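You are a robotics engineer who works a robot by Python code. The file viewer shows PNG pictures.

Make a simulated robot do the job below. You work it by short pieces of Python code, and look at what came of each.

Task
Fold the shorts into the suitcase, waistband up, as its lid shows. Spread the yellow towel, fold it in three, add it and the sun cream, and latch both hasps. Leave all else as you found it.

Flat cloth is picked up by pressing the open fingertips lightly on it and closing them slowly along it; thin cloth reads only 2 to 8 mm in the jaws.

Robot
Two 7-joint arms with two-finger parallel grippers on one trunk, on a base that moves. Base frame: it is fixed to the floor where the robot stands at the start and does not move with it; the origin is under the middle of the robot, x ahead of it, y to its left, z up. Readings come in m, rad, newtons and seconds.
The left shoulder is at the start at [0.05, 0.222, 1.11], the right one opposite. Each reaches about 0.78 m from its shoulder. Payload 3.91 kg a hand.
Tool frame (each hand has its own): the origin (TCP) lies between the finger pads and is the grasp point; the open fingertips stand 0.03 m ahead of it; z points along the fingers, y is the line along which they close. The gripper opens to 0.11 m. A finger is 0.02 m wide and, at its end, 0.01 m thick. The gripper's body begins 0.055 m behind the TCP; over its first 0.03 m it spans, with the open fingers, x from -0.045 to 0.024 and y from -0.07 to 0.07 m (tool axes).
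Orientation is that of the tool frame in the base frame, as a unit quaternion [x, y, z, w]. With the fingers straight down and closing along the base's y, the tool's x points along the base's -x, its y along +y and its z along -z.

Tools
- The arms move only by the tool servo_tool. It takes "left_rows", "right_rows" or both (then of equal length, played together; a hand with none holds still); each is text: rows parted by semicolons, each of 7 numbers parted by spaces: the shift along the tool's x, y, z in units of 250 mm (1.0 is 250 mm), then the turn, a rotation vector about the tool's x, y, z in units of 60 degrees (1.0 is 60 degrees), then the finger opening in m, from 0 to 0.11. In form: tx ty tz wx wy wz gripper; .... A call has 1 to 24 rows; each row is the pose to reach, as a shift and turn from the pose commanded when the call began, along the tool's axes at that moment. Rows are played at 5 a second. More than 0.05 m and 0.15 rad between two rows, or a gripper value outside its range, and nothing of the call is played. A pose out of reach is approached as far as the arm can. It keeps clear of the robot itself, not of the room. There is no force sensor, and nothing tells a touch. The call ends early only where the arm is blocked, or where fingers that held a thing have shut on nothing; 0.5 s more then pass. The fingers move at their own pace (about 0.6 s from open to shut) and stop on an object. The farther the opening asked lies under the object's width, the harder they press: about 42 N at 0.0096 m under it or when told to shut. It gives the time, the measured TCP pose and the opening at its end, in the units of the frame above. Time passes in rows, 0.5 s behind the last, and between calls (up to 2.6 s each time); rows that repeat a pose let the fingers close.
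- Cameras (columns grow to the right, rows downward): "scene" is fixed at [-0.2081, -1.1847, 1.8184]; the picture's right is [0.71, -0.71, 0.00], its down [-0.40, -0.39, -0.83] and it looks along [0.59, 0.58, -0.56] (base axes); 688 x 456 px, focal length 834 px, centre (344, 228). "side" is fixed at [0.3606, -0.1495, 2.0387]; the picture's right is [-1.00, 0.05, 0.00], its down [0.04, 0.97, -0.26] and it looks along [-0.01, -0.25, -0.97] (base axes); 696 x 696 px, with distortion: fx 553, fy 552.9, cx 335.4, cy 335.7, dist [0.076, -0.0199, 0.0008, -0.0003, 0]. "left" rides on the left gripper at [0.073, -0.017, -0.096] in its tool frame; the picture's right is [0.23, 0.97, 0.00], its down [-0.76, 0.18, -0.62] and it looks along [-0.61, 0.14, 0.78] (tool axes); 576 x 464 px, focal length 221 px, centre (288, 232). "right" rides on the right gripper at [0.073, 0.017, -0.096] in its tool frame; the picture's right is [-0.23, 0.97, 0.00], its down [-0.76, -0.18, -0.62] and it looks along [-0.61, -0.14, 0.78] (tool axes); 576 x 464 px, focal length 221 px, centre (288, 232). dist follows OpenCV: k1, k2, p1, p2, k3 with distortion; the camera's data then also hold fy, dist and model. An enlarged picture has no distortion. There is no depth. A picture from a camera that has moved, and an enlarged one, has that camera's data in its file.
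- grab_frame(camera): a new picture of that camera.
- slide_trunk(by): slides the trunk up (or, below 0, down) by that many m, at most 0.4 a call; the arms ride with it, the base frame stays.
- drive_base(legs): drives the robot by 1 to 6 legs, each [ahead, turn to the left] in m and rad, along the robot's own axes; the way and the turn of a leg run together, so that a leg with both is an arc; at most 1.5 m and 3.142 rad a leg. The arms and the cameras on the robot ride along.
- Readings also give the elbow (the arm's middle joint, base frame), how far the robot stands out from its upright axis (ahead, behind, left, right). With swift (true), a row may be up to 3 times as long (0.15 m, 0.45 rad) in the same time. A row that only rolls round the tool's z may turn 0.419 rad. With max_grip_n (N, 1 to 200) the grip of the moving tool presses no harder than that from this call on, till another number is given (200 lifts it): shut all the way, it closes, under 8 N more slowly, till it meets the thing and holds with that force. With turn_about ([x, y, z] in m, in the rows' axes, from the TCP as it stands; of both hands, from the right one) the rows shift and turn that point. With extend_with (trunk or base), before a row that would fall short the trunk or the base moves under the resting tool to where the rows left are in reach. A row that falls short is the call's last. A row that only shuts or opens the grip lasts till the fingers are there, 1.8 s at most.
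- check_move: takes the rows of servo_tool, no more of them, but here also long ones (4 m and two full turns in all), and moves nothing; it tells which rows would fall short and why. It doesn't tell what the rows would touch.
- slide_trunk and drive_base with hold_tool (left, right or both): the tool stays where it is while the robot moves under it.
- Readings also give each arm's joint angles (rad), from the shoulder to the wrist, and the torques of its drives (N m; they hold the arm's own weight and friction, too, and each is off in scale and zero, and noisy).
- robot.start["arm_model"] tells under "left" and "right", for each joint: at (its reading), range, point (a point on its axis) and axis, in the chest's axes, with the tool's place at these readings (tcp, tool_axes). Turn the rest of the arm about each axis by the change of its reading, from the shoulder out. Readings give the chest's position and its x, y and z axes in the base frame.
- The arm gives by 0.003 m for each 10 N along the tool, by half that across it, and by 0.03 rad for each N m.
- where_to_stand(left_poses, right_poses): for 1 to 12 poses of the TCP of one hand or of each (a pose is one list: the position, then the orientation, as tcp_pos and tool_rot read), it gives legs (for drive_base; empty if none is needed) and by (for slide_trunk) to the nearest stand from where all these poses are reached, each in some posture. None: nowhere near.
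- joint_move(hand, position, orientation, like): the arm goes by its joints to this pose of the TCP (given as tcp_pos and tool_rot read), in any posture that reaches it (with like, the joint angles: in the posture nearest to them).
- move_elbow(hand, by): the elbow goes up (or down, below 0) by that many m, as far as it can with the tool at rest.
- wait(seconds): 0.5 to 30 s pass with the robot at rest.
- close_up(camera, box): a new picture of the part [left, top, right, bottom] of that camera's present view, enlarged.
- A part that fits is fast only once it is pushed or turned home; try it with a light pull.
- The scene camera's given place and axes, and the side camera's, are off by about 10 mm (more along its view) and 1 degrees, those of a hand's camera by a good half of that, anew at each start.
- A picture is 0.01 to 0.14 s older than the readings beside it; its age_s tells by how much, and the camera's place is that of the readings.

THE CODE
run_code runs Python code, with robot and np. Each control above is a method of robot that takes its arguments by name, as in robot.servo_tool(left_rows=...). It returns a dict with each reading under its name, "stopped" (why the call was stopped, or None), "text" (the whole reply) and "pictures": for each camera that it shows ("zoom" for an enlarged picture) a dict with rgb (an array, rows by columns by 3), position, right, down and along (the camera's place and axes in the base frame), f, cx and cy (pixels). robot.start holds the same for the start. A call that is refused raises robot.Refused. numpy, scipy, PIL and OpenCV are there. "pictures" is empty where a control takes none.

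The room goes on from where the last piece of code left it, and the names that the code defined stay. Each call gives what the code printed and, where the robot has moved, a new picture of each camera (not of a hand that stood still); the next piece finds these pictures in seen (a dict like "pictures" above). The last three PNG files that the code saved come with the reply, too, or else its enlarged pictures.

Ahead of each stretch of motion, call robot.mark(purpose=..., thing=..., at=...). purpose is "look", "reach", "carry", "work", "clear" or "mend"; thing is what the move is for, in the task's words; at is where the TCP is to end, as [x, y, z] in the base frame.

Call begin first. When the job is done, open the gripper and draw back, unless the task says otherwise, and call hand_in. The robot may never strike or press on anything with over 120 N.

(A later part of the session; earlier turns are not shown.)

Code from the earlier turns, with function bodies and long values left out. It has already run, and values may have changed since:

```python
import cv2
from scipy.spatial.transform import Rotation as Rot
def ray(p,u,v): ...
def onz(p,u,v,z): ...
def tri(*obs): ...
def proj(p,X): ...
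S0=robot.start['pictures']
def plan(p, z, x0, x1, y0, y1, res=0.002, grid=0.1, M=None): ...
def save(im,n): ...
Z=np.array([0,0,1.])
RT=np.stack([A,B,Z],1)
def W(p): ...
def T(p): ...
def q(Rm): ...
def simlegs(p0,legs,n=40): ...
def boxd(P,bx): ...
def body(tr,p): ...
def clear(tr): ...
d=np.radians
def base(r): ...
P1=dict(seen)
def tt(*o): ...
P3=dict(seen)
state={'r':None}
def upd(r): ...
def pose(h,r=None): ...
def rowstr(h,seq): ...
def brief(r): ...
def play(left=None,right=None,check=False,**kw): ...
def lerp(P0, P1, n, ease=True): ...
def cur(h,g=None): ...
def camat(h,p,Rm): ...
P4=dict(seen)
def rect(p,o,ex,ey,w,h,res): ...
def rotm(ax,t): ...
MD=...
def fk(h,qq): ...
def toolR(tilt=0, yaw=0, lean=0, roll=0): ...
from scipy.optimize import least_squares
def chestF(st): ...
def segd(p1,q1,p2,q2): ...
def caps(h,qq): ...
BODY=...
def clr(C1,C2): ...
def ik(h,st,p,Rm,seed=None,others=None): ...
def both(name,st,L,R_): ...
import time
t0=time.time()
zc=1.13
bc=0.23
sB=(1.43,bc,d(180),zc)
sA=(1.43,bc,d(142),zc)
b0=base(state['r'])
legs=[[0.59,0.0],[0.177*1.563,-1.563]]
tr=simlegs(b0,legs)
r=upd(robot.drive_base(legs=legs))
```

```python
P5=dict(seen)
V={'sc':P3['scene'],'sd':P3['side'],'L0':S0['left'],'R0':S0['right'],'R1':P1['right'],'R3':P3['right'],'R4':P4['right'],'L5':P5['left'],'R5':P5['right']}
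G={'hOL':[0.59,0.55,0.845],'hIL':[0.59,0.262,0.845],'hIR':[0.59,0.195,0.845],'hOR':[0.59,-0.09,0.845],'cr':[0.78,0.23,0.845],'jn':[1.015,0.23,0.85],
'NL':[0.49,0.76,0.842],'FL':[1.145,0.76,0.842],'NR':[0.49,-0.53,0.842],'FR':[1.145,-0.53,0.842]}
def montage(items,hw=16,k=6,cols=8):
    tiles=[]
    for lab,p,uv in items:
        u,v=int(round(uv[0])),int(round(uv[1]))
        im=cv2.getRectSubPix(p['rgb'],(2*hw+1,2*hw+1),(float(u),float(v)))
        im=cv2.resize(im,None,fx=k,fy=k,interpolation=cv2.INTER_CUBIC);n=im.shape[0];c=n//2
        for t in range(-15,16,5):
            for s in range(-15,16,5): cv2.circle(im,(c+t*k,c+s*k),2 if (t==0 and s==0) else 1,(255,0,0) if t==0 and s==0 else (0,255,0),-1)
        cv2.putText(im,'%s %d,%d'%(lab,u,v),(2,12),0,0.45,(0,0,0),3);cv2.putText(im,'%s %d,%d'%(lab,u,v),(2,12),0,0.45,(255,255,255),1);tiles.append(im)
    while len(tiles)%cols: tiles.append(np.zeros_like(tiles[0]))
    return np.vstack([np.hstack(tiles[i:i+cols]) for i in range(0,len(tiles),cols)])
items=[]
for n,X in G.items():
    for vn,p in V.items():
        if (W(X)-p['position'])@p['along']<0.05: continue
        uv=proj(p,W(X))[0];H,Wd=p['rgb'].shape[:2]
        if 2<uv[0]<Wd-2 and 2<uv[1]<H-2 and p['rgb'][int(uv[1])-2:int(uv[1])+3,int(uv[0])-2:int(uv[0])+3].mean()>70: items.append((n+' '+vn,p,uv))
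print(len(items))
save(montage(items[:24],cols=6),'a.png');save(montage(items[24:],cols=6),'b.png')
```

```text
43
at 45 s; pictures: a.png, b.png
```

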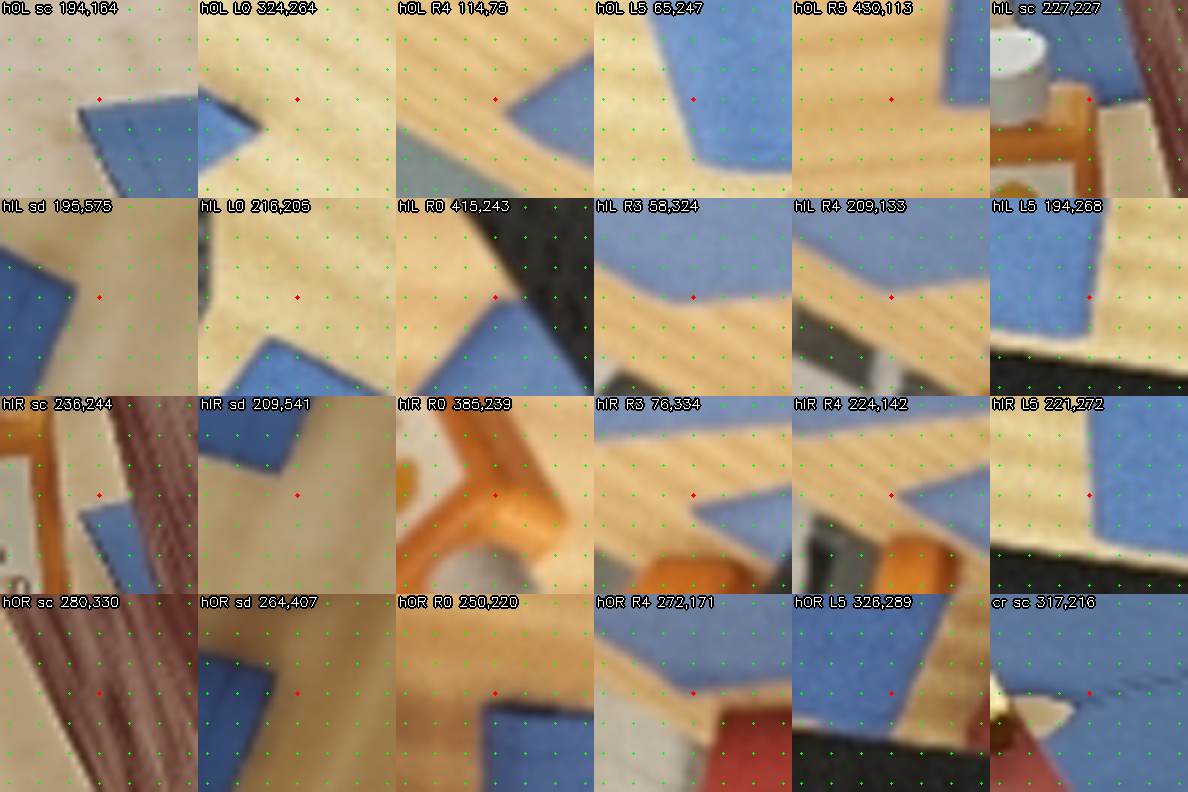

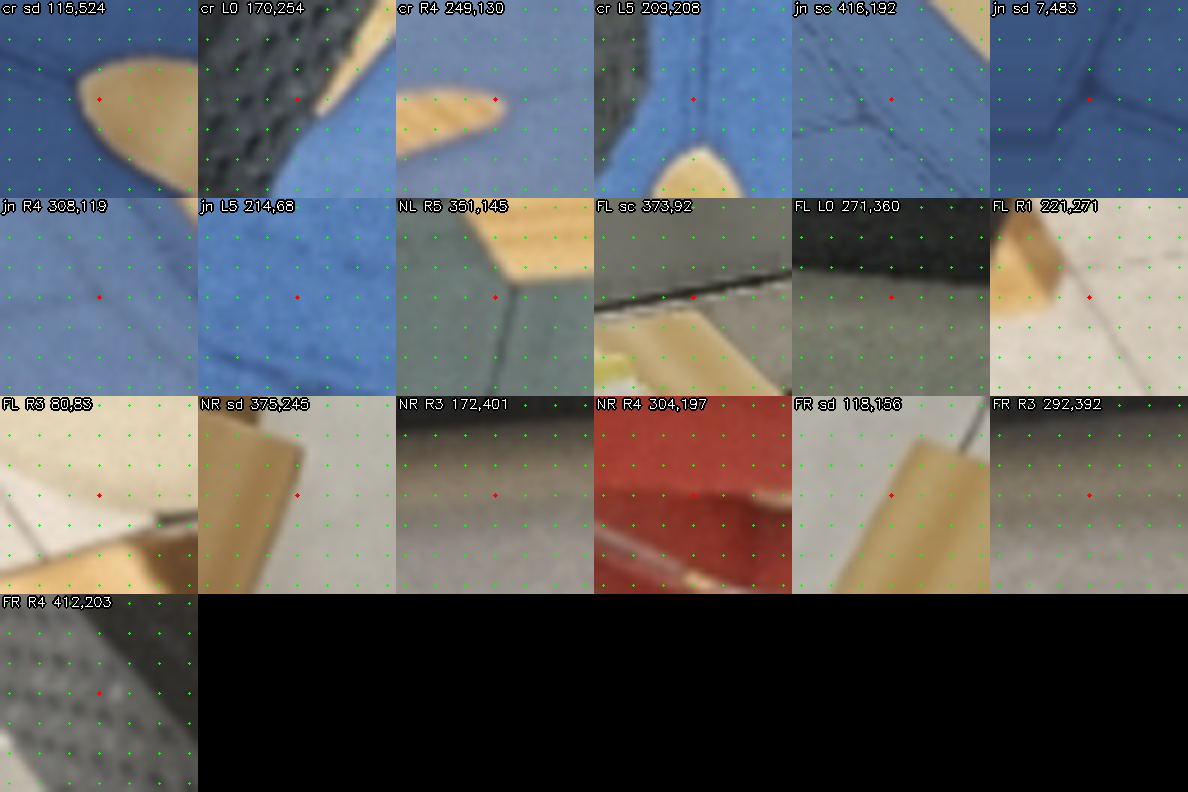

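```python
OBS=[('hOL','sc',190.5,165.5),('hOL','L0',318.3,269),('hOL','R4',115.7,77.8),('hOL','L5',65.5,258),('hOL','R5',438.5,114.2),
('hIL','sd',191.3,573.5),('hIL','L0',211.7,211.7),('hIL','R0',415.3,243.3),('hIL','R3',55,325.3),('hIL','R4',208,132.5),('hIL','L5',194,275.2),
('hIR','sc',232.8,247),('hIR','sd',206.3,537.7),('hIR','R3',75.3,336.7),('hIR','R4',224.7,142),('hIR','L5',222,279.2),
('hOR','sd',260.7,403.8),('hOR','R0',248.2,221.7),('hOR','R4',268.5,170.8),('hOR','L5',325.8,296.5),
('cr','sc',314.7,218),('cr','sd',111.7,521.2),('cr','R4',251,131),('cr','L5',210.3,216),
('jn','sc',411.8,195.5),('jn','sd',7.5,481.8),('jn','L5',217,86.5),
('NL','R5',353.7,143),('NL','sc',137,138),('FL','sc',373.5,94.3),('FL','R1',214.8,272),('FL','R3',84.8,91),('NR','sd',376.2,237.2),('FR','sd',122.7,146.5)]
ZOFF={'hOL':.004,'hIL':.004,'hIR':.004,'hOR':.004,'cr':.004,'jn':.006,'NL':0,'FL':0,'NR':0,'FR':0}
CK={'sc':0,'sd':1,'L':2,'R':3}
def ck(vn): return CK[vn] if vn in CK else CK[vn[0]]
def corr(p,c):
    Rc=np.stack([p['right'],p['down'],p['along']],1);U,_,Vt=np.linalg.svd(Rc);Rc=U@Vt;Rn=Rc@Rot.from_rotvec(c[:3]).as_matrix();o=dict(p)
    o['position']=np.array(p['position'])+Rc@c[3:6];o['right'],o['down'],o['along']=Rn.T;o['cx']=p['cx']-.5;o['cy']=p['cy']-.5;return o
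def BA(verbose=True):
    names=list(G)
    def f(x,show=False):
        C=x[:24].reshape(4,6);h=x[24];X=dict(zip(names,x[25:].reshape(-1,3)));res=[]
        for n,vn,u,v in OBS:
            e=proj(corr(V[vn],C[ck(vn)]),W(X[n]))[0]-(u,v);res+=list(e/(0.6 if vn in CK else 0.9))
            if show and np.abs(e).max()>1.2: print(n,vn,e)
        for i in range(4):
            s=1 if i<2 else 0.6;res+=list(C[i,:3]/(0.012*s))+list(C[i,3:]/(np.array([.007,.007,.012])*s))
        for n,o in ZOFF.items(): res.append((X[n][2]-h-o)/0.002)
        c=[X[k] for k in('NL','FL','FR','NR')]
        res+=list((c[0]+c[2]-c[1]-c[3])[:2]/0.001)+[(c[1]-c[0])@(c[3]-c[0])/0.001]
        return np.array(res)
    r=least_squares(f,np.r_[np.zeros(24),0.84,np.array([G[n] for n in names]).ravel()],x_scale=0.01)
    cov=np.linalg.inv(r.jac.T@r.jac);C=r.x[:24].reshape(4,6)
    if verbose:
        f(r.x,True);print('cost',r.cost,'h',r.x[24],'+-',cov[24,24]**.5);print(np.c_[np.degrees(C[:,:3]),C[:,3:]*1000].round(2))
        for n,X in zip(names,r.x[25:].reshape(-1,3)): print(n,X)
    return C,r.x[24],dict(zip(names,r.x[25:].reshape(-1,3)))
CC,HT,XP=BA()
zs=[robot.close_up(camera='left',box=b)['pictures']['zoom'] for b in([130,160,250,256],[320,190,440,286],[420,140,576,266])]
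for h,p in(('left',P5['left']),):
    pp,Rm=pose(h)
    for sy in(-1,1):
        print(proj(corr(p,CC[2]),W([pp+Rm@np.array([x,sy*y,0.03]) for x in(-.01,.01) for y in(.055,.065)])))
```

```text
hOR R4 [2.7377 0.5772]
cost 22.57226658546428 h 0.8486483718017117 +- 0.0029912936412370395
[[ 0.17 -0.1   0.4   8.72 -1.75  4.37]
 [ 0.11  0.12 -0.14  0.9   1.08  3.05]
 [ 0.66  0.36  0.32  0.12 -6.06 -3.27]
 [-0.34  0.28 -0.09 -5.48 -0.06  4.58]]
hOL [0.5885 0.5381 0.8554]
hIL [0.5903 0.2569 0.8523]
hIR [0.5903 0.1872 0.852 ]
hOR [ 0.5911 -0.0939  0.855 ]
cr [0.7796 0.2227 0.852 ]
jn [1.0065 0.2228 0.8539]
NL [0.5006 0.7496 0.847 ]
FL [1.1471 0.7444 0.848 ]
NR [ 0.4895 -0.5486  0.8484]
FR [ 1.1359 -0.5539  0.8486]
[[201.0661 209.2592]
 [185.3148 206.3526]
 [200.9045 181.9124]
 [183.7365 178.4435]]
[[355.592  237.774 ]
 [368.1342 240.0884]
 [367.7083 215.6157]
 [381.1193 218.3255]]
at 45 s; pictures: 053_zoom.png, 054_zoom.png, 055_zoom.png
```

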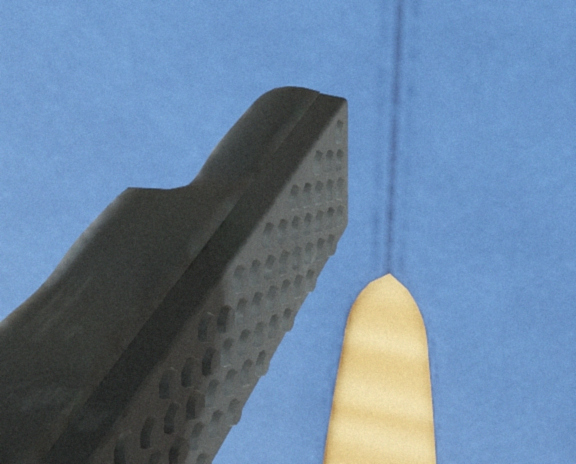

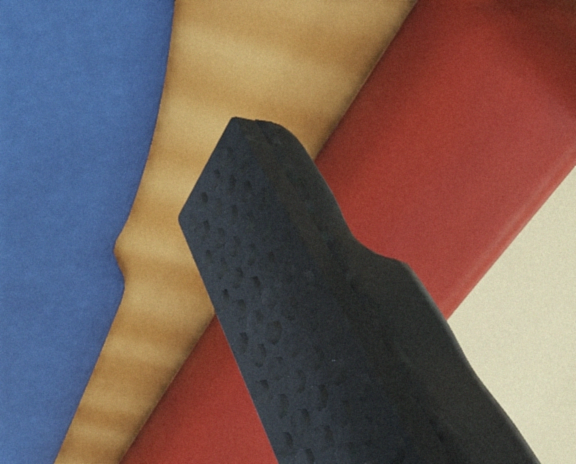

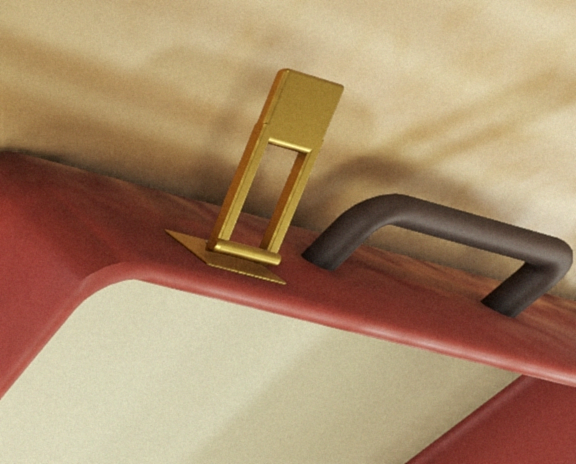

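```python
zs=[robot.close_up(camera='right',box=b)['pictures']['zoom'] for b in([140,180,260,276],[340,140,460,236])]
for h,p in(('right',P5['right']),):
    pp,Rm=pose(h)
    for sy in(-1,1):
        print(proj(corr(p,CC[3]),W([pp+Rm@np.array([x,sy*y,0.03]) for x in(-.01,.01) for y in(.055,)])))
def fix(p,cam):
    return corr(p,CC[{'scene':0,'side':1,'left':2,'right':3}[cam]])
def planT(p,cam,z,a0=0.45,a1=1.25,b0=-0.2,b1=0.8,res=0.00125,grid=0.05): return plan(fix(p,cam),z,a0,a1,b0,b1,res,grid,M=W)
save(np.hstack([planT(P5['left'],'left',0.856),planT(P3['scene'],'scene',0.856)]),'a.png')
save(zs[0]['rgb'],'b.png');save(zs[1]['rgb'],'c.png')
```

```text
[[219.9877 227.155 ]
 [207.2646 203.2265]]
[[382.6975 196.2664]
 [384.1609 166.5067]]
at 45 s; pictures: a.png, b.png, c.png
```

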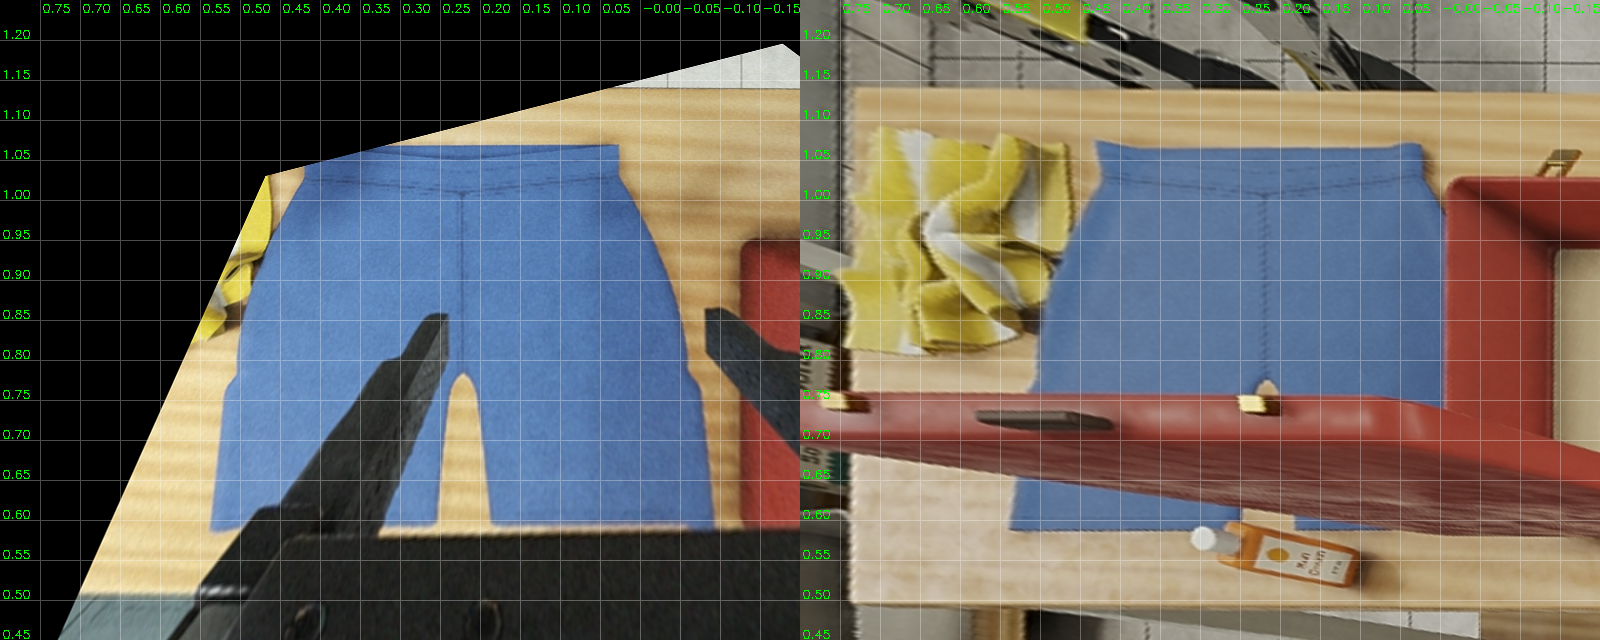

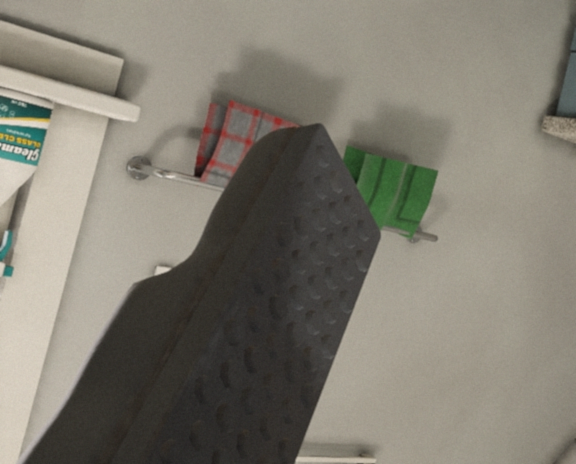

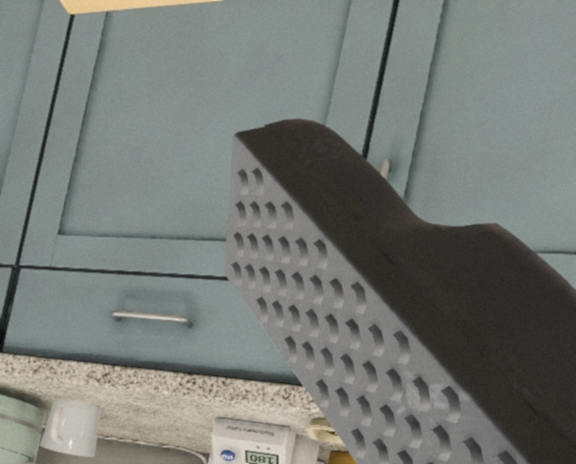

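```python
FT={'left':[((.01,-.055),(201.8,180.0)),((-.01,-.055),(201.8,205.8)),((.01,.055),(368.1,213.9)),((-.01,.055),(356.8,234.5))],
    'right':[((.01,-.055),(206.4,205.0)),((-.01,-.055),(218.9,228.3)),((.01,.055),(388.3,167.5)),((-.01,.055),(386.6,197))]}
FTP={h:(pose(h),P5[h]) for h in FT}
def BA(verbose=True):
    names=list(G)
    def f(x,show=False):
        C=x[:24].reshape(4,6);h=x[24];X=dict(zip(names,x[27:].reshape(-1,3)));res=[]
        for n,vn,u,v in OBS:
            e=proj(corr(V[vn],C[ck(vn)]),W(X[n]))[0]-(u,v);res+=list(e/(0.6 if vn in CK else 0.9))
            if show and np.abs(e).max()>1.5: print(n,vn,e)
        for i,hh in((2,'left'),(3,'right')):
            (pp,Rm),p=FTP[hh]
            for (xx,yy),uv in FT[hh]:
                e=proj(corr(p,C[i]),W(pp+Rm@np.array([xx*(1+x[25]),yy*(1+x[26]),0.03])))[0]-uv;res+=list(e/0.8)
                if show: print(hh,e)
        res+=[x[25]/0.1,x[26]/0.01]
        for i in range(4):
            s=1 if i<2 else 0.6;res+=list(C[i,:3]/(0.012*s))+list(C[i,3:]/(np.array([.007,.007,.012])*s))
        for n,o in ZOFF.items(): res.append((X[n][2]-h-o)/0.002)
        c=[X[k] for k in('NL','FL','FR','NR')]
        res+=list((c[0]+c[2]-c[1]-c[3])[:2]/0.001)+[(c[1]-c[0])@(c[3]-c[0])/0.001]
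        return np.array(res)
    r=least_squares(f,np.r_[np.zeros(24),0.84,0,0,np.array([G[n] for n in names]).ravel()],x_scale=0.01)
    cov=np.linalg.inv(r.jac.T@r.jac);C=r.x[:24].reshape(4,6)
    if verbose:
        f(r.x,True);print('cost',r.cost,'h',r.x[24],'+-',cov[24,24]**.5,r.x[25:27]);print(np.c_[np.degrees(C[:,:3]),C[:,3:]*1000].round(2))
        for n,X in zip(names,r.x[27:].reshape(-1,3)): print(n,X)
    return C,r.x[24],dict(zip(names,r.x[27:].reshape(-1,3)))
CC,HT,XP=BA()
RN=toolR(roll=180)
Lh=(np.array([1.01,0.038,0.935]),RN,0.07);Rh=(np.array([1.01,0.408,0.935]),RN,0.07)
sl=lerp(cur('left'),Lh,10);sr=lerp(cur('right'),Rh,10)
r=play(sl,sr,check=True)
if 'every row is in reach' in r['text']:
    robot.mark(purpose='reach',thing='shorts',at=list(W(Rh[0])))
    r=play(sl,sr)
```

```text
hOR R4 [2.8443 0.634 ]
left [-0.1085 -0.135 ]
left [-0.0636  0.3168]
left [ 0.0991 -0.3039]
left [-0.105   0.3738]
right [0.2712 0.1134]
right [ 0.1717 -0.0748]
right [-0.2994  0.2147]
right [-0.358  -0.3926]
cost 26.33464444082277 h 0.8479123040582777 +- 0.0019677358475102187 [-0.0403  0.0126]
[[ 0.16 -0.11  0.44  8.85 -1.73  4.82]
 [ 0.07  0.09 -0.13  1.69  0.41  3.75]
 [ 0.95  0.5   0.43 -0.84 -3.4  -4.87]
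 [-0.32  0.3  -0.09 -6.23 -0.96  6.34]]
hOL [0.5887 0.5386 0.8549]
hIL [0.5906 0.2568 0.8512]
hIR [0.5903 0.1874 0.8512]
hOR [ 0.5908 -0.0941  0.8544]
cr [0.7795 0.2228 0.8514]
jn [1.0069 0.2233 0.8529]
NL [0.5009 0.7498 0.8465]
FL [1.1471 0.7443 0.847 ]
NR [ 0.4894 -0.5484  0.8478]
FR [ 1.1356 -0.5539  0.8479]
every row is in reach
t 47.2 stopped: None | base [1.4368 0.2392 3.1644] chest z 1.1095
  left [1.0107 0.0374 0.9352] z [ 0.  0. -1.] x [ 1.     -0.0012  0.    ] w 0.0694 q [1.974, 0.782, -2.033, 1.868, -1.342, 1.33, -2.171] elbow [ 1.1849 -0.1836  1.189 ]
  right [1.0099 0.4081 0.9349] z [ 0.0008 -0.0039 -1.    ] x [1.     0.0008 0.0008] w 0.07 q [1.918, 0.759, -1.955, 1.89, -1.372, 1.361, -2.059] elbow [1.1597 0.6487 1.18  ]
  ! left joints allow a turn about the tool's z of: [0.873, -5.236]
  ! right joints allow a turn about the tool's z of: [5.236, -0.873]
at 47 s; pictures: scene, right, left, side
```

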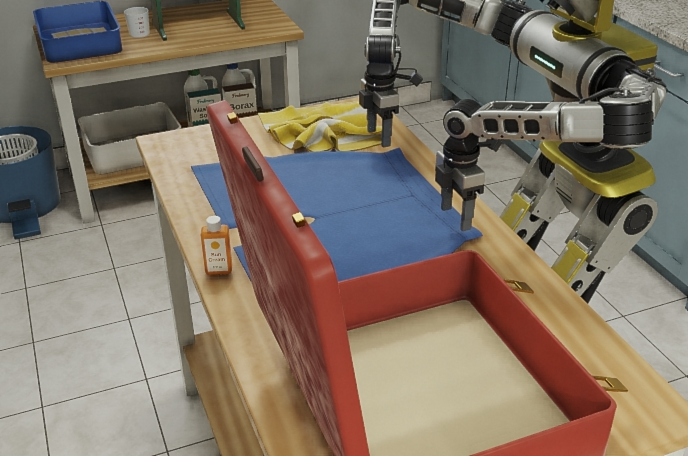

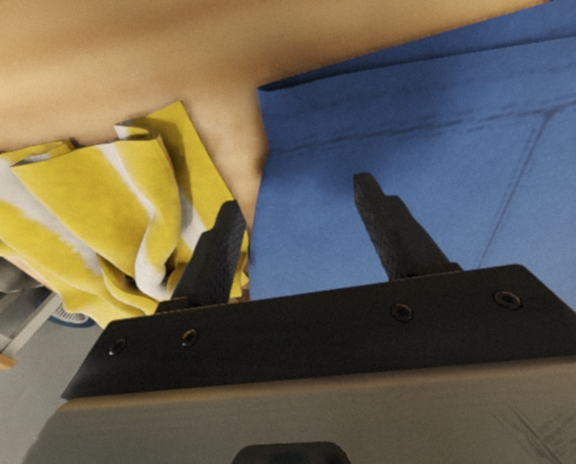

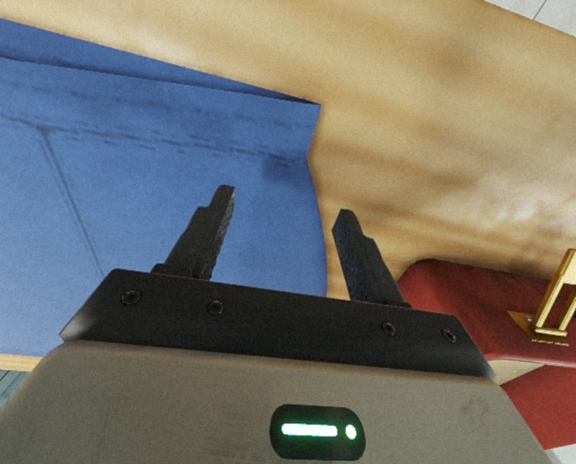

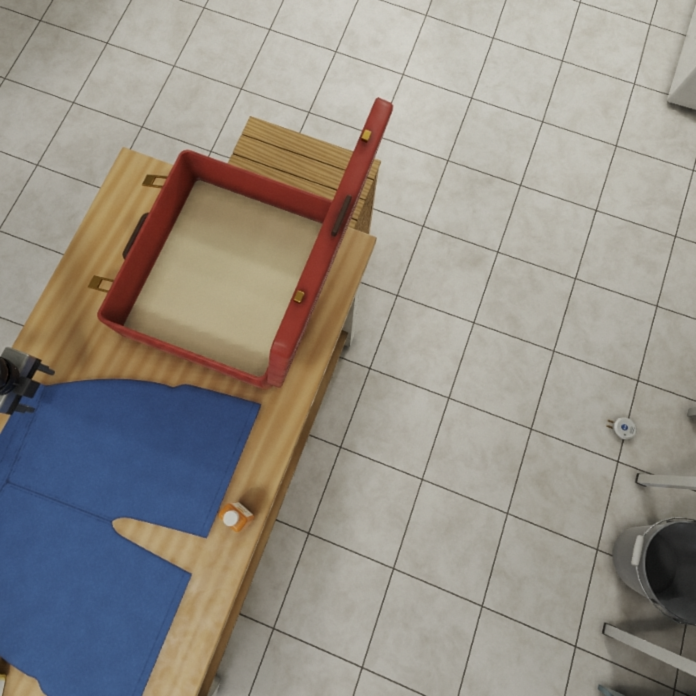

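```python
P6=dict(seen);L6,R6=fix(P6['left'],'left'),fix(P6['right'],'right')
print('junction',tt((L6,44,128),(R6,549,113),(fix(P5['left'],'left'),217,86.5)))
print('corner L',tt((L6,321,104),(fix(P5['left'],'left'),366,75)))
print('towel corner',tt((R6,181,100),(fix(P3['right'],'right'),0+378*190/576-.5,110+337*190/464-.5)) , T(onz(R6,181,100,0.853)))
save(np.hstack([planT(P6['right'],'right',0.86,0.9,1.16,0.3,0.6,0.0005,0.02),planT(P6['left'],'left',0.86,0.9,1.16,-0.1,0.2,0.0005,0.02)]),'a.png')
```

```text
junction (array([1.0078, 0.2238, 0.8513]), [0.0008, 0.0005, 0.0012])
corner L (array([1.0709, 0.0258, 0.8555]), [0.0002, 0.0002])
towel corner (array([1.0566, 0.4871, 0.8671]), [0.026, 0.026]) [1.0735 0.4719 0.853 ]
at 47 s; pictures: a.png
```

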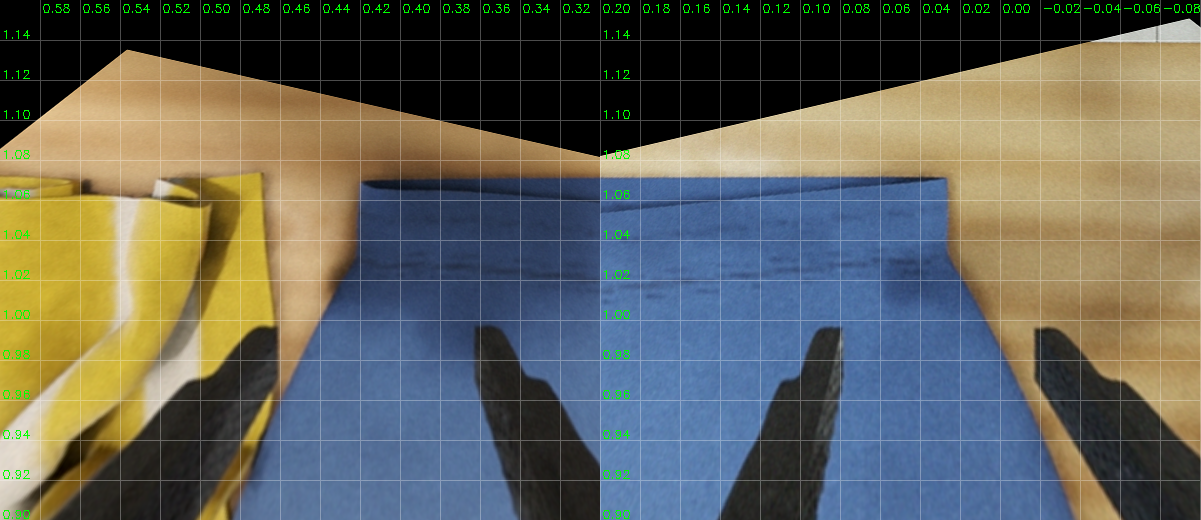

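```python
Lg=(np.array([1.015,0.034,0.877]),RN,0.06);Rg=(np.array([1.015,0.412,0.877]),RN,0.06)
def down(h,G_,n=5):
    c=cur(h);out=[]
    for s,sz in zip([0.5,0.9,1,1,1],[0.3,0.62,0.85,0.95,1]):
        p=c[0]+(G_[0]-c[0])*np.array([s,s,sz]);out.append((p,G_[1],G_[2]))
    return out
robot.mark(purpose='reach',thing='shorts',at=list(W(Rg[0])))
tq0={h:np.array(state['r'][h+'_joint torques']) for h in('left','right')}
r=play(down('left',Lg),down('right',Rg))
for h in tq0: print(tq0[h],np.array(r[h+'_joint torques']))
```

```text
t 48.7 stopped: None | base [1.4368 0.2392 3.1644] chest z 1.1097
  left [1.0149 0.0346 0.8821] z [-0.0039  0.0094 -0.9999] x [ 1.     -0.0012 -0.004 ] w 0.0604 q [1.883, 0.782, -2.101, 1.878, -1.44, 1.206, -2.15] elbow [ 1.1786 -0.1841  1.169 ]
  right [1.0154 0.4121 0.8823] z [ 0.0008 -0.0039 -1.    ] x [1.     0.0008 0.0008] w 0.0597 q [1.813, 0.764, -2.004, 1.904, -1.485, 1.265, -2.033] elbow [1.1549 0.6499 1.156 ]
  ! left joints allow a turn about the tool's z of: [0.873, -5.236]
  ! right joints allow a turn about the tool's z of: [5.061, -0.873]
[14.44 -2.93  5.13 -1.34  0.09  0.32  0.13] [ 9.88 -2.26  2.24  0.19 -0.28  0.33  0.13]
[11.92 -0.45  5.91 -0.69  0.08  0.12 -0.02] [ 7.52 -0.81  3.07  0.03  0.12 -0.15 -0.04]
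at 49 s; pictures: scene, right, left, side
```

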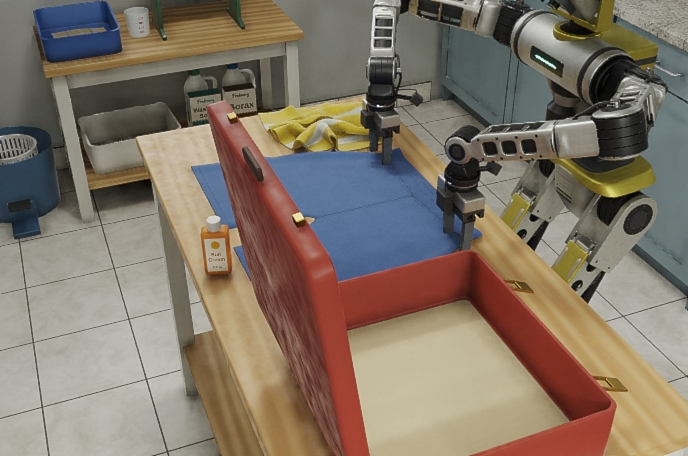

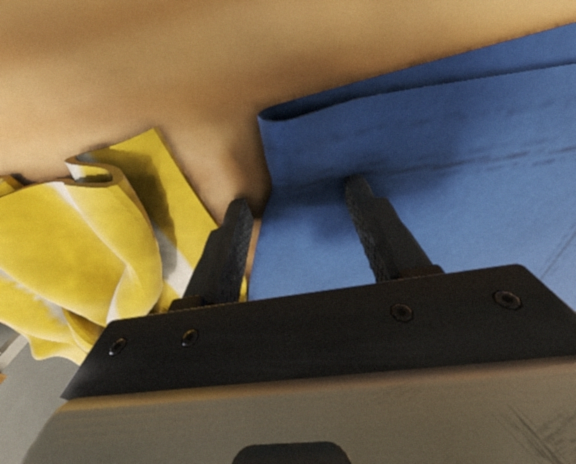

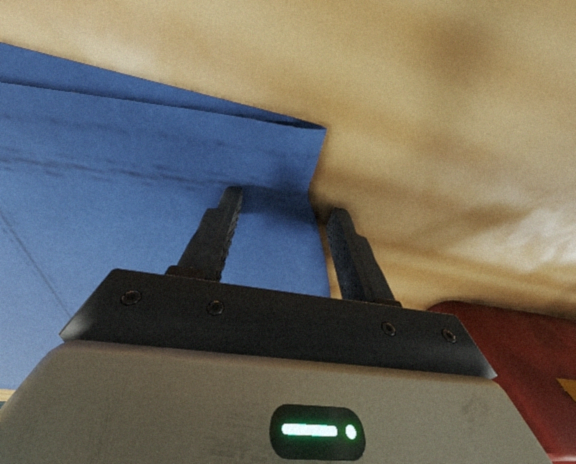

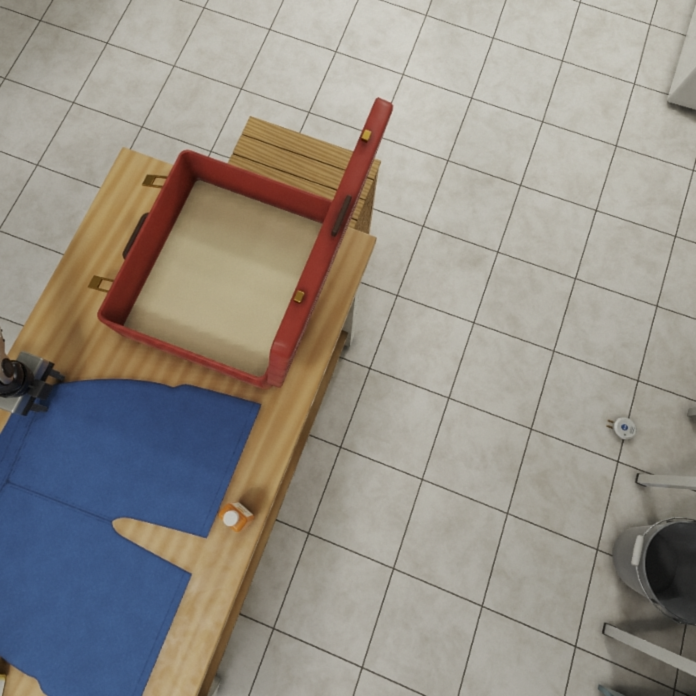

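```python
CMD={'left':Lg[:2],'right':Rg[:2]}
def cpose(h): return CMD[h] if CMD.get(h) is not None else pose(h)
GR={'left':0.06,'right':0.06}
def rowstr(h,seq):
    p0,R0=cpose(h);out=[]
    for p,Rm,g in seq:
        t=R0.T@(np.asarray(p)-p0)/0.25;w=Rot.from_matrix(R0.T@Rm).as_rotvec()/np.radians(60)
        out.append(' '.join('%.5f'%x for x in list(t)+list(w))+' %.4f'%g)
    return '; '.join(out)
def brief(r):
    print('t',r['time'],'stopped:',r['stopped'],'| base',base(r),'chest z',r['chest position'][2])
    for h in('left','right'):
        p,Rm=pose(h,r);print(' ',h,p,'z',Rm[:,2].round(3),'x',Rm[:,0].round(3),'w',r[h+'_width'],'q',r[h+'_joint angles'],'elbow',T(r[h+'_elbow']).round(3))
    known=('time','left_','right_','trunk travel','robot x','stands out','chest','left joints allow','right joints allow')
    for l in r['text'].split('\n'):
        if not l.startswith(known): print('  !',l)
def play(left=None,right=None,check=False,**kw):
    a={}
    if left is not None: a['left_rows']=rowstr('left',left)
    if right is not None: a['right_rows']=rowstr('right',right)
    if check:
        r=robot.check_move(**a);print(r['text']);return 'every row is in reach' in r['text']
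    r=upd(robot.servo_tool(**a,**kw));brief(r)
    for h,s in(('left',left),('right',right)):
        if s is not None:
            GR[h]=s[-1][2];CMD[h]=(np.array(s[-1][0],float),s[-1][1])
            if r['stopped'] or np.linalg.norm(pose(h)[0]-CMD[h][0])>0.015: CMD[h]=None;print('  (command reset for',h,')')
    return r
def cur(h,g=None):
    p,Rm=cpose(h);return (np.array(p),Rm,GR[h] if g is None else g)
def drive(legs,**kw):
    r=upd(robot.drive_base(legs=[[float(a),float(b)] for a,b in legs],**kw));CMD['left']=CMD['right']=None;brief(r);return r
n=8
sl=[(np.array([1.015,0.034+0.022*min(1,i/7),0.8805]),RN,max(0,0.06*(1-i/7))) for i in range(1,n+1)]
sr=[(np.array([1.015,0.412-0.022*min(1,i/7),0.8805]),RN,max(0,0.06*(1-i/7))) for i in range(1,n+1)]
robot.mark(purpose='work',thing='shorts (pinch the waist)',at=list(W(sr[-1][0])))
r=play(sl,sr)
```

```text
t 50.6 stopped: None | base [1.4369 0.2391 3.1644] chest z 1.1095
  left [1.014 0.056 0.883] z [-0.006  0.001 -1.   ] x [ 1.     0.005 -0.006] w 0.0041 q [1.874, 0.717, -2.08, 1.871, -1.438, 1.211, -2.082] elbow [ 1.166 -0.17   1.171]
  right [1.0147 0.3907 0.883 ] z [-0.003  0.004 -1.   ] x [ 1.    -0.003 -0.003] w 0.0037 q [1.803, 0.7, -1.986, 1.89, -1.482, 1.269, -1.977] elbow [1.143 0.635 1.157]
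at 51 s; pictures: scene, right, left, side
```

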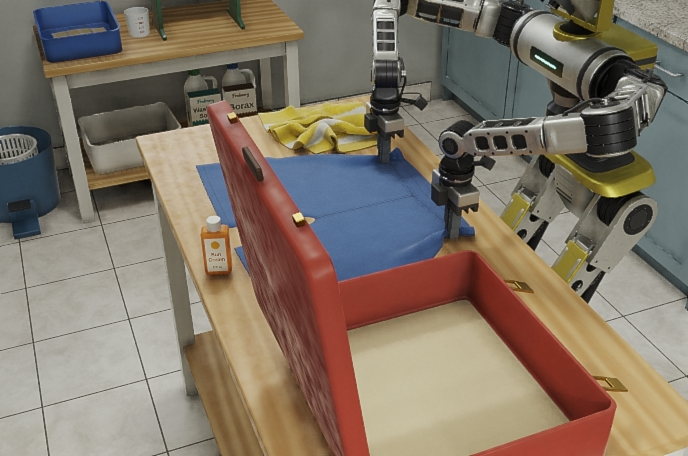

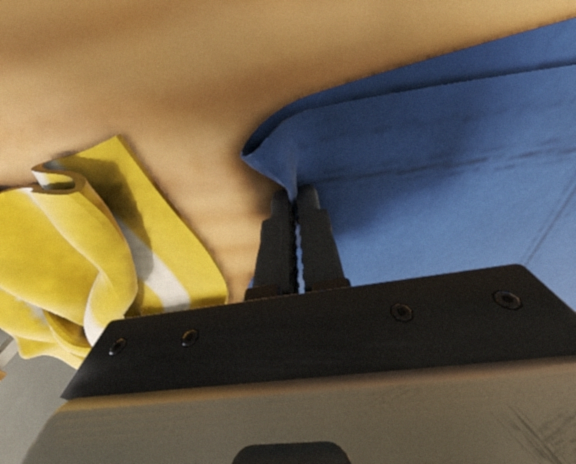

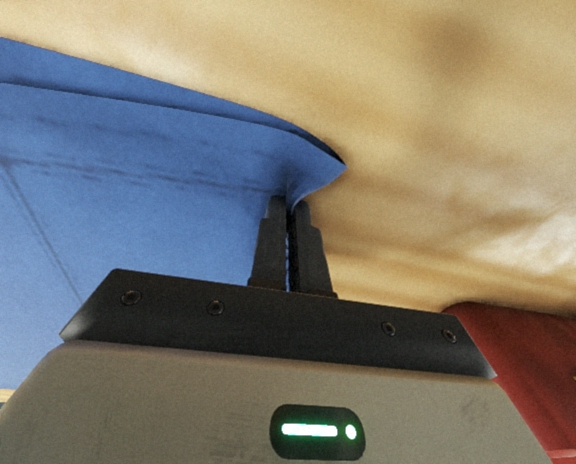

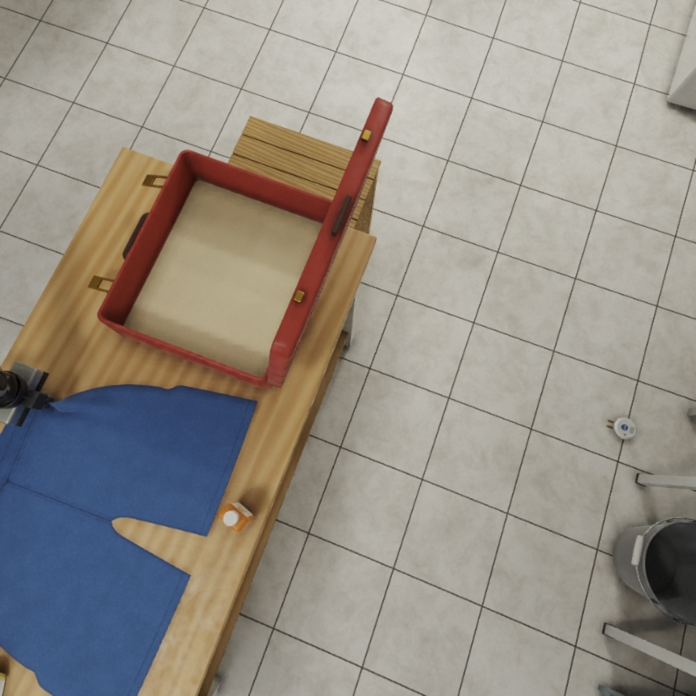

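```python
def ease(s): return 0.5*s+0.5*(3*s*s-2*s**3)
n=9;sl=[];sr=[]
for i in range(1,n+1):
    s=ease(max(0,i-0.6)/(n-0.6));z=0.8805+0.011*min(1,i/1.5)
    sl.append((np.array([1.015+0.118*s,0.056-0.006*s,z]),RN,0));sr.append((np.array([1.015+0.118*s,0.390-0.004*s,z]),RN,0))
if play(sl,sr,check=True):
    robot.mark(purpose='work',thing='shorts (draw them nearer)',at=list(W(sr[-1][0])))
    r=play(sl,sr)
```

```text
every row is in reach
t 52.8 stopped: None | base [1.4369 0.2391 3.1644] chest z 1.1104
  left [1.1329 0.0505 0.8915] z [ 0.004 -0.001 -1.   ] x [1.    0.003 0.004] w 0.0041 q [1.976, 0.906, -2.138, 2.354, -1.56, 1.23, -1.78] elbow [ 1.209 -0.21   1.178]
  right [1.133  0.3865 0.8912] z [-0.     0.002 -1.   ] x [ 1.    -0.001 -0.   ] w 0.0037 q [1.885, 0.803, -2.026, 2.356, -1.576, 1.26, -1.613] elbow [1.165 0.659 1.17 ]
at 53 s; pictures: scene, right, left, side
```

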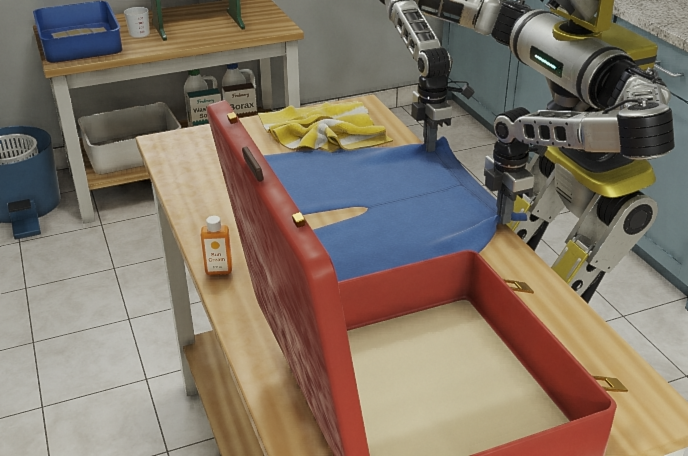

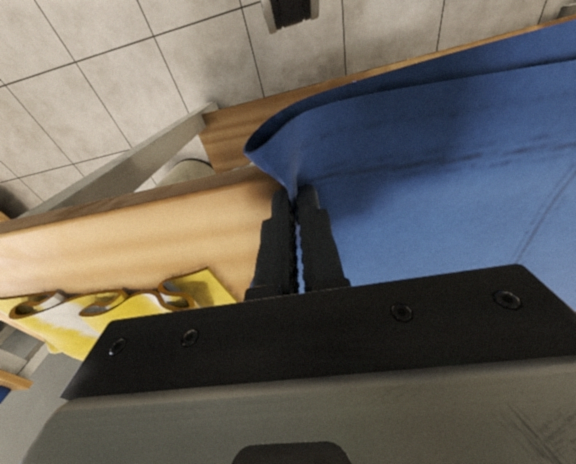

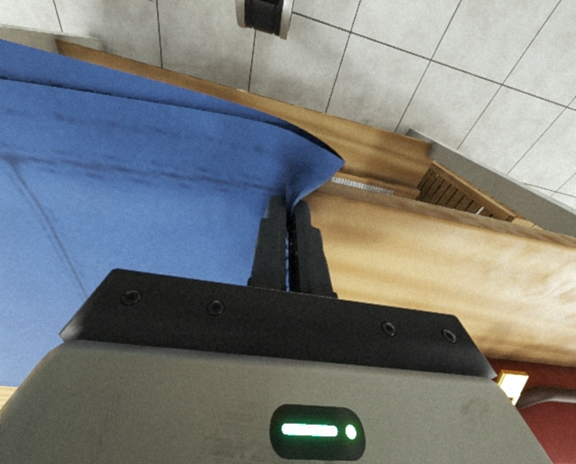

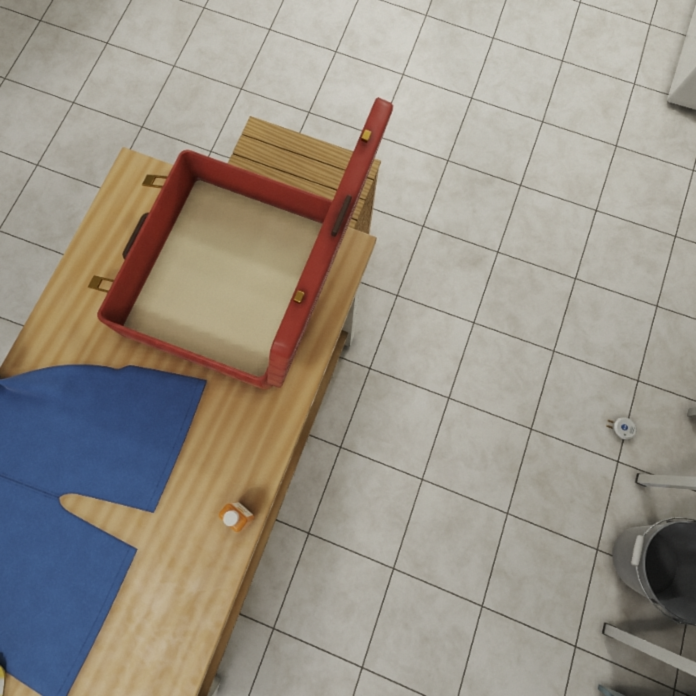

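```python
P7=dict(seen)
save(np.hstack([planT(P7['side'],'side',0.855,0.55,1.25,-0.2,0.65,0.00125),planT(P7['scene'],'scene',0.855,0.55,1.25,-0.2,0.65,0.00125)]),'a.png')
zc=1.11
sB=(1.437,0.239,d(181),zc);sA=(1.437,0.239,d(142),zc)
both('fargrasp',sA,([0.765,0.50,0.878],toolR(45,-15)),([1.133,0.386,0.891],RN))
both('lifted',sA,([0.765,0.44,1.02],toolR(48,-20)),([1.133,0.36,0.97],RN))
both('end',sB,([0.765,-0.04,0.90],toolR(45,0)),([1.133,0.07,0.90],toolR(0,0,-20,180)))
both('end2',(1.437,0.239,d(190),zc),([0.765,-0.04,0.90],toolR(45,0)),([1.133,0.07,0.90],toolR(0,0,0,180)))
both('end3',(1.437,0.239,d(195),zc),([0.765,-0.04,0.90],toolR(45,0)),([1.133,0.07,0.90],toolR(0,0,15,180)))
```

```text
fargrasp err 0.000 0.000 arms 0.107 body 0.248 0.124 
     [ 1.47  0.37 -1.75  1.03 -2.33  1.05  1.37] [ 1.26  0.03 -1.38  1.75  1.29 -1.8   0.99]
lifted err 0.000 0.000 arms 0.125 body 0.265 0.118 
     [ 1.85  0.65 -1.88  1.42 -2.13  1.11  1.27] [ 1.54 -0.04 -1.38  1.72  1.57 -1.76  1.09]
end err 0.000 0.000 arms 0.110 body 0.268 0.129 
     [ 1.31  0.69 -1.38  1.24 -2.24  0.86  0.7 ] [ 0.85 -0.2  -1.08  1.72  0.84 -1.82  1.52]
end2 err 0.000 0.000 arms 0.070 body 0.249 0.152 
     [ 1.34  0.4  -1.38  0.99 -2.18  0.83  0.55] [ 1.65 -0.1  -1.71  1.6  -1.49  1.42 -1.28]
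end3 err 0.000 0.000 arms 0.025 body 0.234 0.173 
     [ 1.31  0.21 -1.25  0.81 -2.22  0.83  0.4 ] [ 1.63 -0.17 -1.71  1.45 -1.42  1.68 -1.28]
at 53 s; pictures: a.png
```

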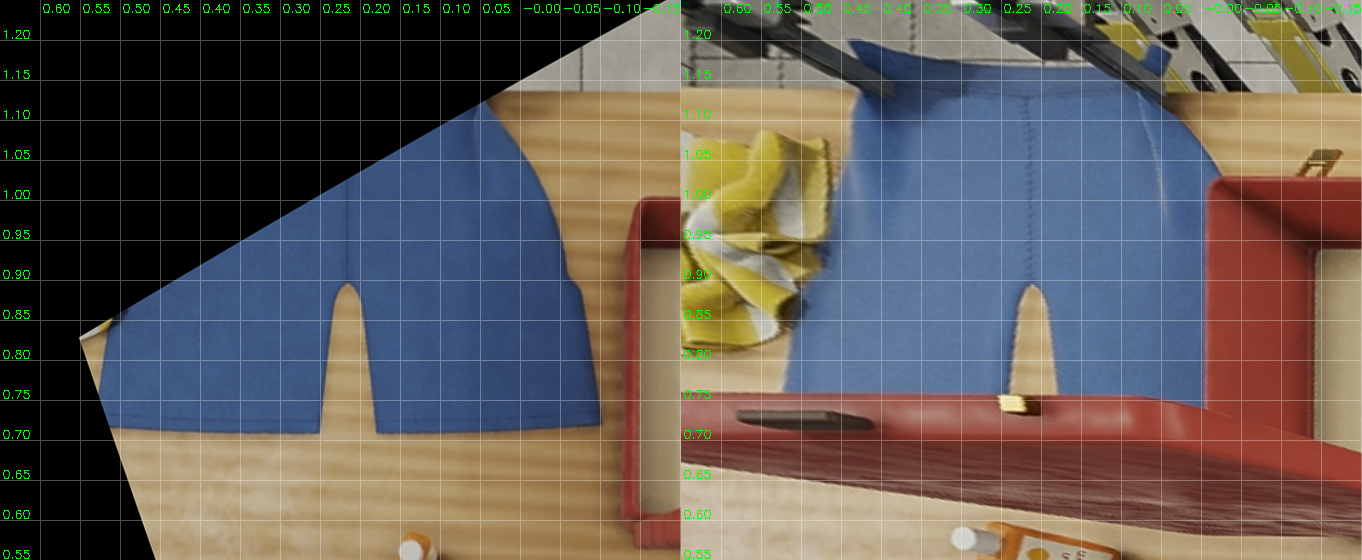

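```python
def tip(pt,Rm,g): return (np.asarray(pt,float)-0.03*Rm[:,2],Rm,g)
def rotabout(c,ang,P):
    Rz=rotm(Z,ang);c=np.array([c[0],c[1],0]);return (c+Rz@(P[0]-c),Rz@P[1],P[2])
b0=base(state['r']);dA=d(142)-b0[2]
HovA=tip([0.755,0.505,0.925],toolR(38,-15),0.06)
HovB=rotabout(b0,-dA,HovA);print(HovB[0],np.degrees(dA))
sl=[(np.array([1.133,0.040,0.8915]),RN,0.03),(np.array([1.133,0.026,0.893]),RN,0.06),(np.array([1.131,0.024,0.915]),RN,0.06)]
p0=np.array([1.125,0.024,0.95]);n=14;yw=-15-np.degrees(dA)
for i in range(n+1):
    s=ease(i/n);p=p0+(HovB[0]-p0)*s+np.array([0,0,0.05*np.sin(np.pi*s)])
    sl.append((p,toolR(38*s,yw*s,0,180*(1-s)),0.06))
if play(sl,check=True,):
    robot.mark(purpose='reach',thing='shorts (hem corner)',at=list(W(HovA[0])))
    r=play(sl,swift=True)
```

```text
[0.7577 0.0205 0.9486] -39.30823879464645
left hand would fall short: row 16, 17, 18 (row 16: joint 7 at its end (1 is at the shoulder); short by 0.014 m and 2.967 rad; another posture of the arm reaches the last pose; with extend_with the robot looks for a place from which the rows are in reach)
at 53 s; pictures: scene, side
```

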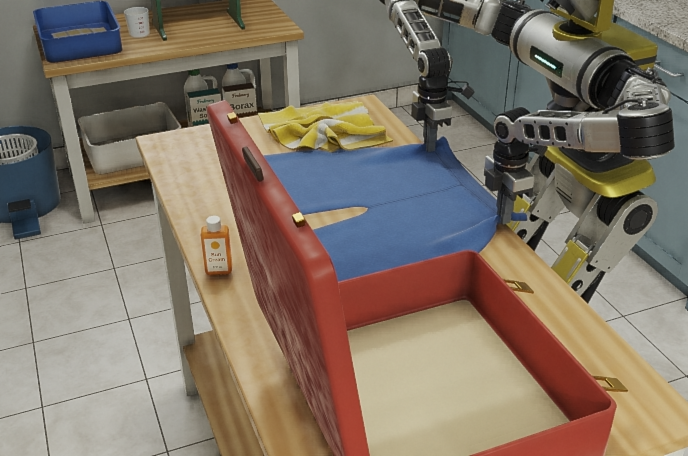

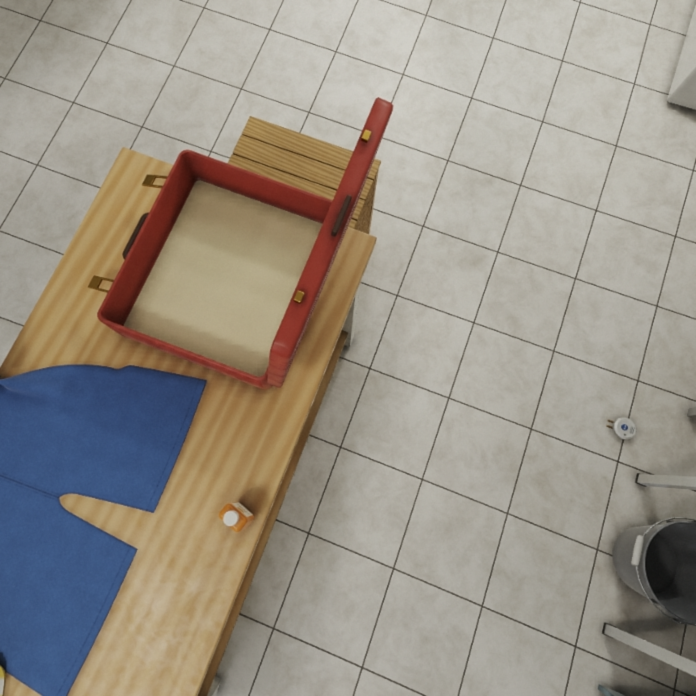

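```python
def rowstr(h,seq):
    p0,R0=cpose(h);out=[];prev=np.zeros(3)
    for p,Rm,g in seq:
        t=R0.T@(np.asarray(p)-p0)/0.25;w=Rot.from_matrix(R0.T@Rm).as_rotvec();nw=np.linalg.norm(w)
        if nw>1.5:
            w2=w*(1-2*np.pi/nw)
            if np.linalg.norm(w2-prev)<np.linalg.norm(w-prev): w=w2
        prev=w
        out.append(' '.join('%.5f'%x for x in list(t)+list(w/np.radians(60)))+' %.4f'%g)
    return '; '.join(out)
if play(sl,check=True,):
    robot.mark(purpose='reach',thing='shorts (hem corner)',at=list(W(HovA[0])))
    r=play(sl,swift=True)
```

```text
every row is in reach
t 57.1 stopped: None | base [1.4369 0.2391 3.1644] chest z 1.1104
  left [0.7579 0.0209 0.9478] z [-0.559 -0.255 -0.789] x [-0.717 -0.328  0.615] w 0.0595 q [1.815, 0.316, -2.142, 1.033, -1.761, 0.995, 1.278] elbow [ 1.109 -0.065  1.17 ]
  right [1.1329 0.3865 0.8911] z [ 0.002  0.002 -1.   ] x [ 1.    -0.001  0.002] w 0.0037 q [1.883, 0.803, -2.026, 2.356, -1.574, 1.26, -1.614] elbow [1.165 0.659 1.17 ]
at 57 s; pictures: scene, left, side
```

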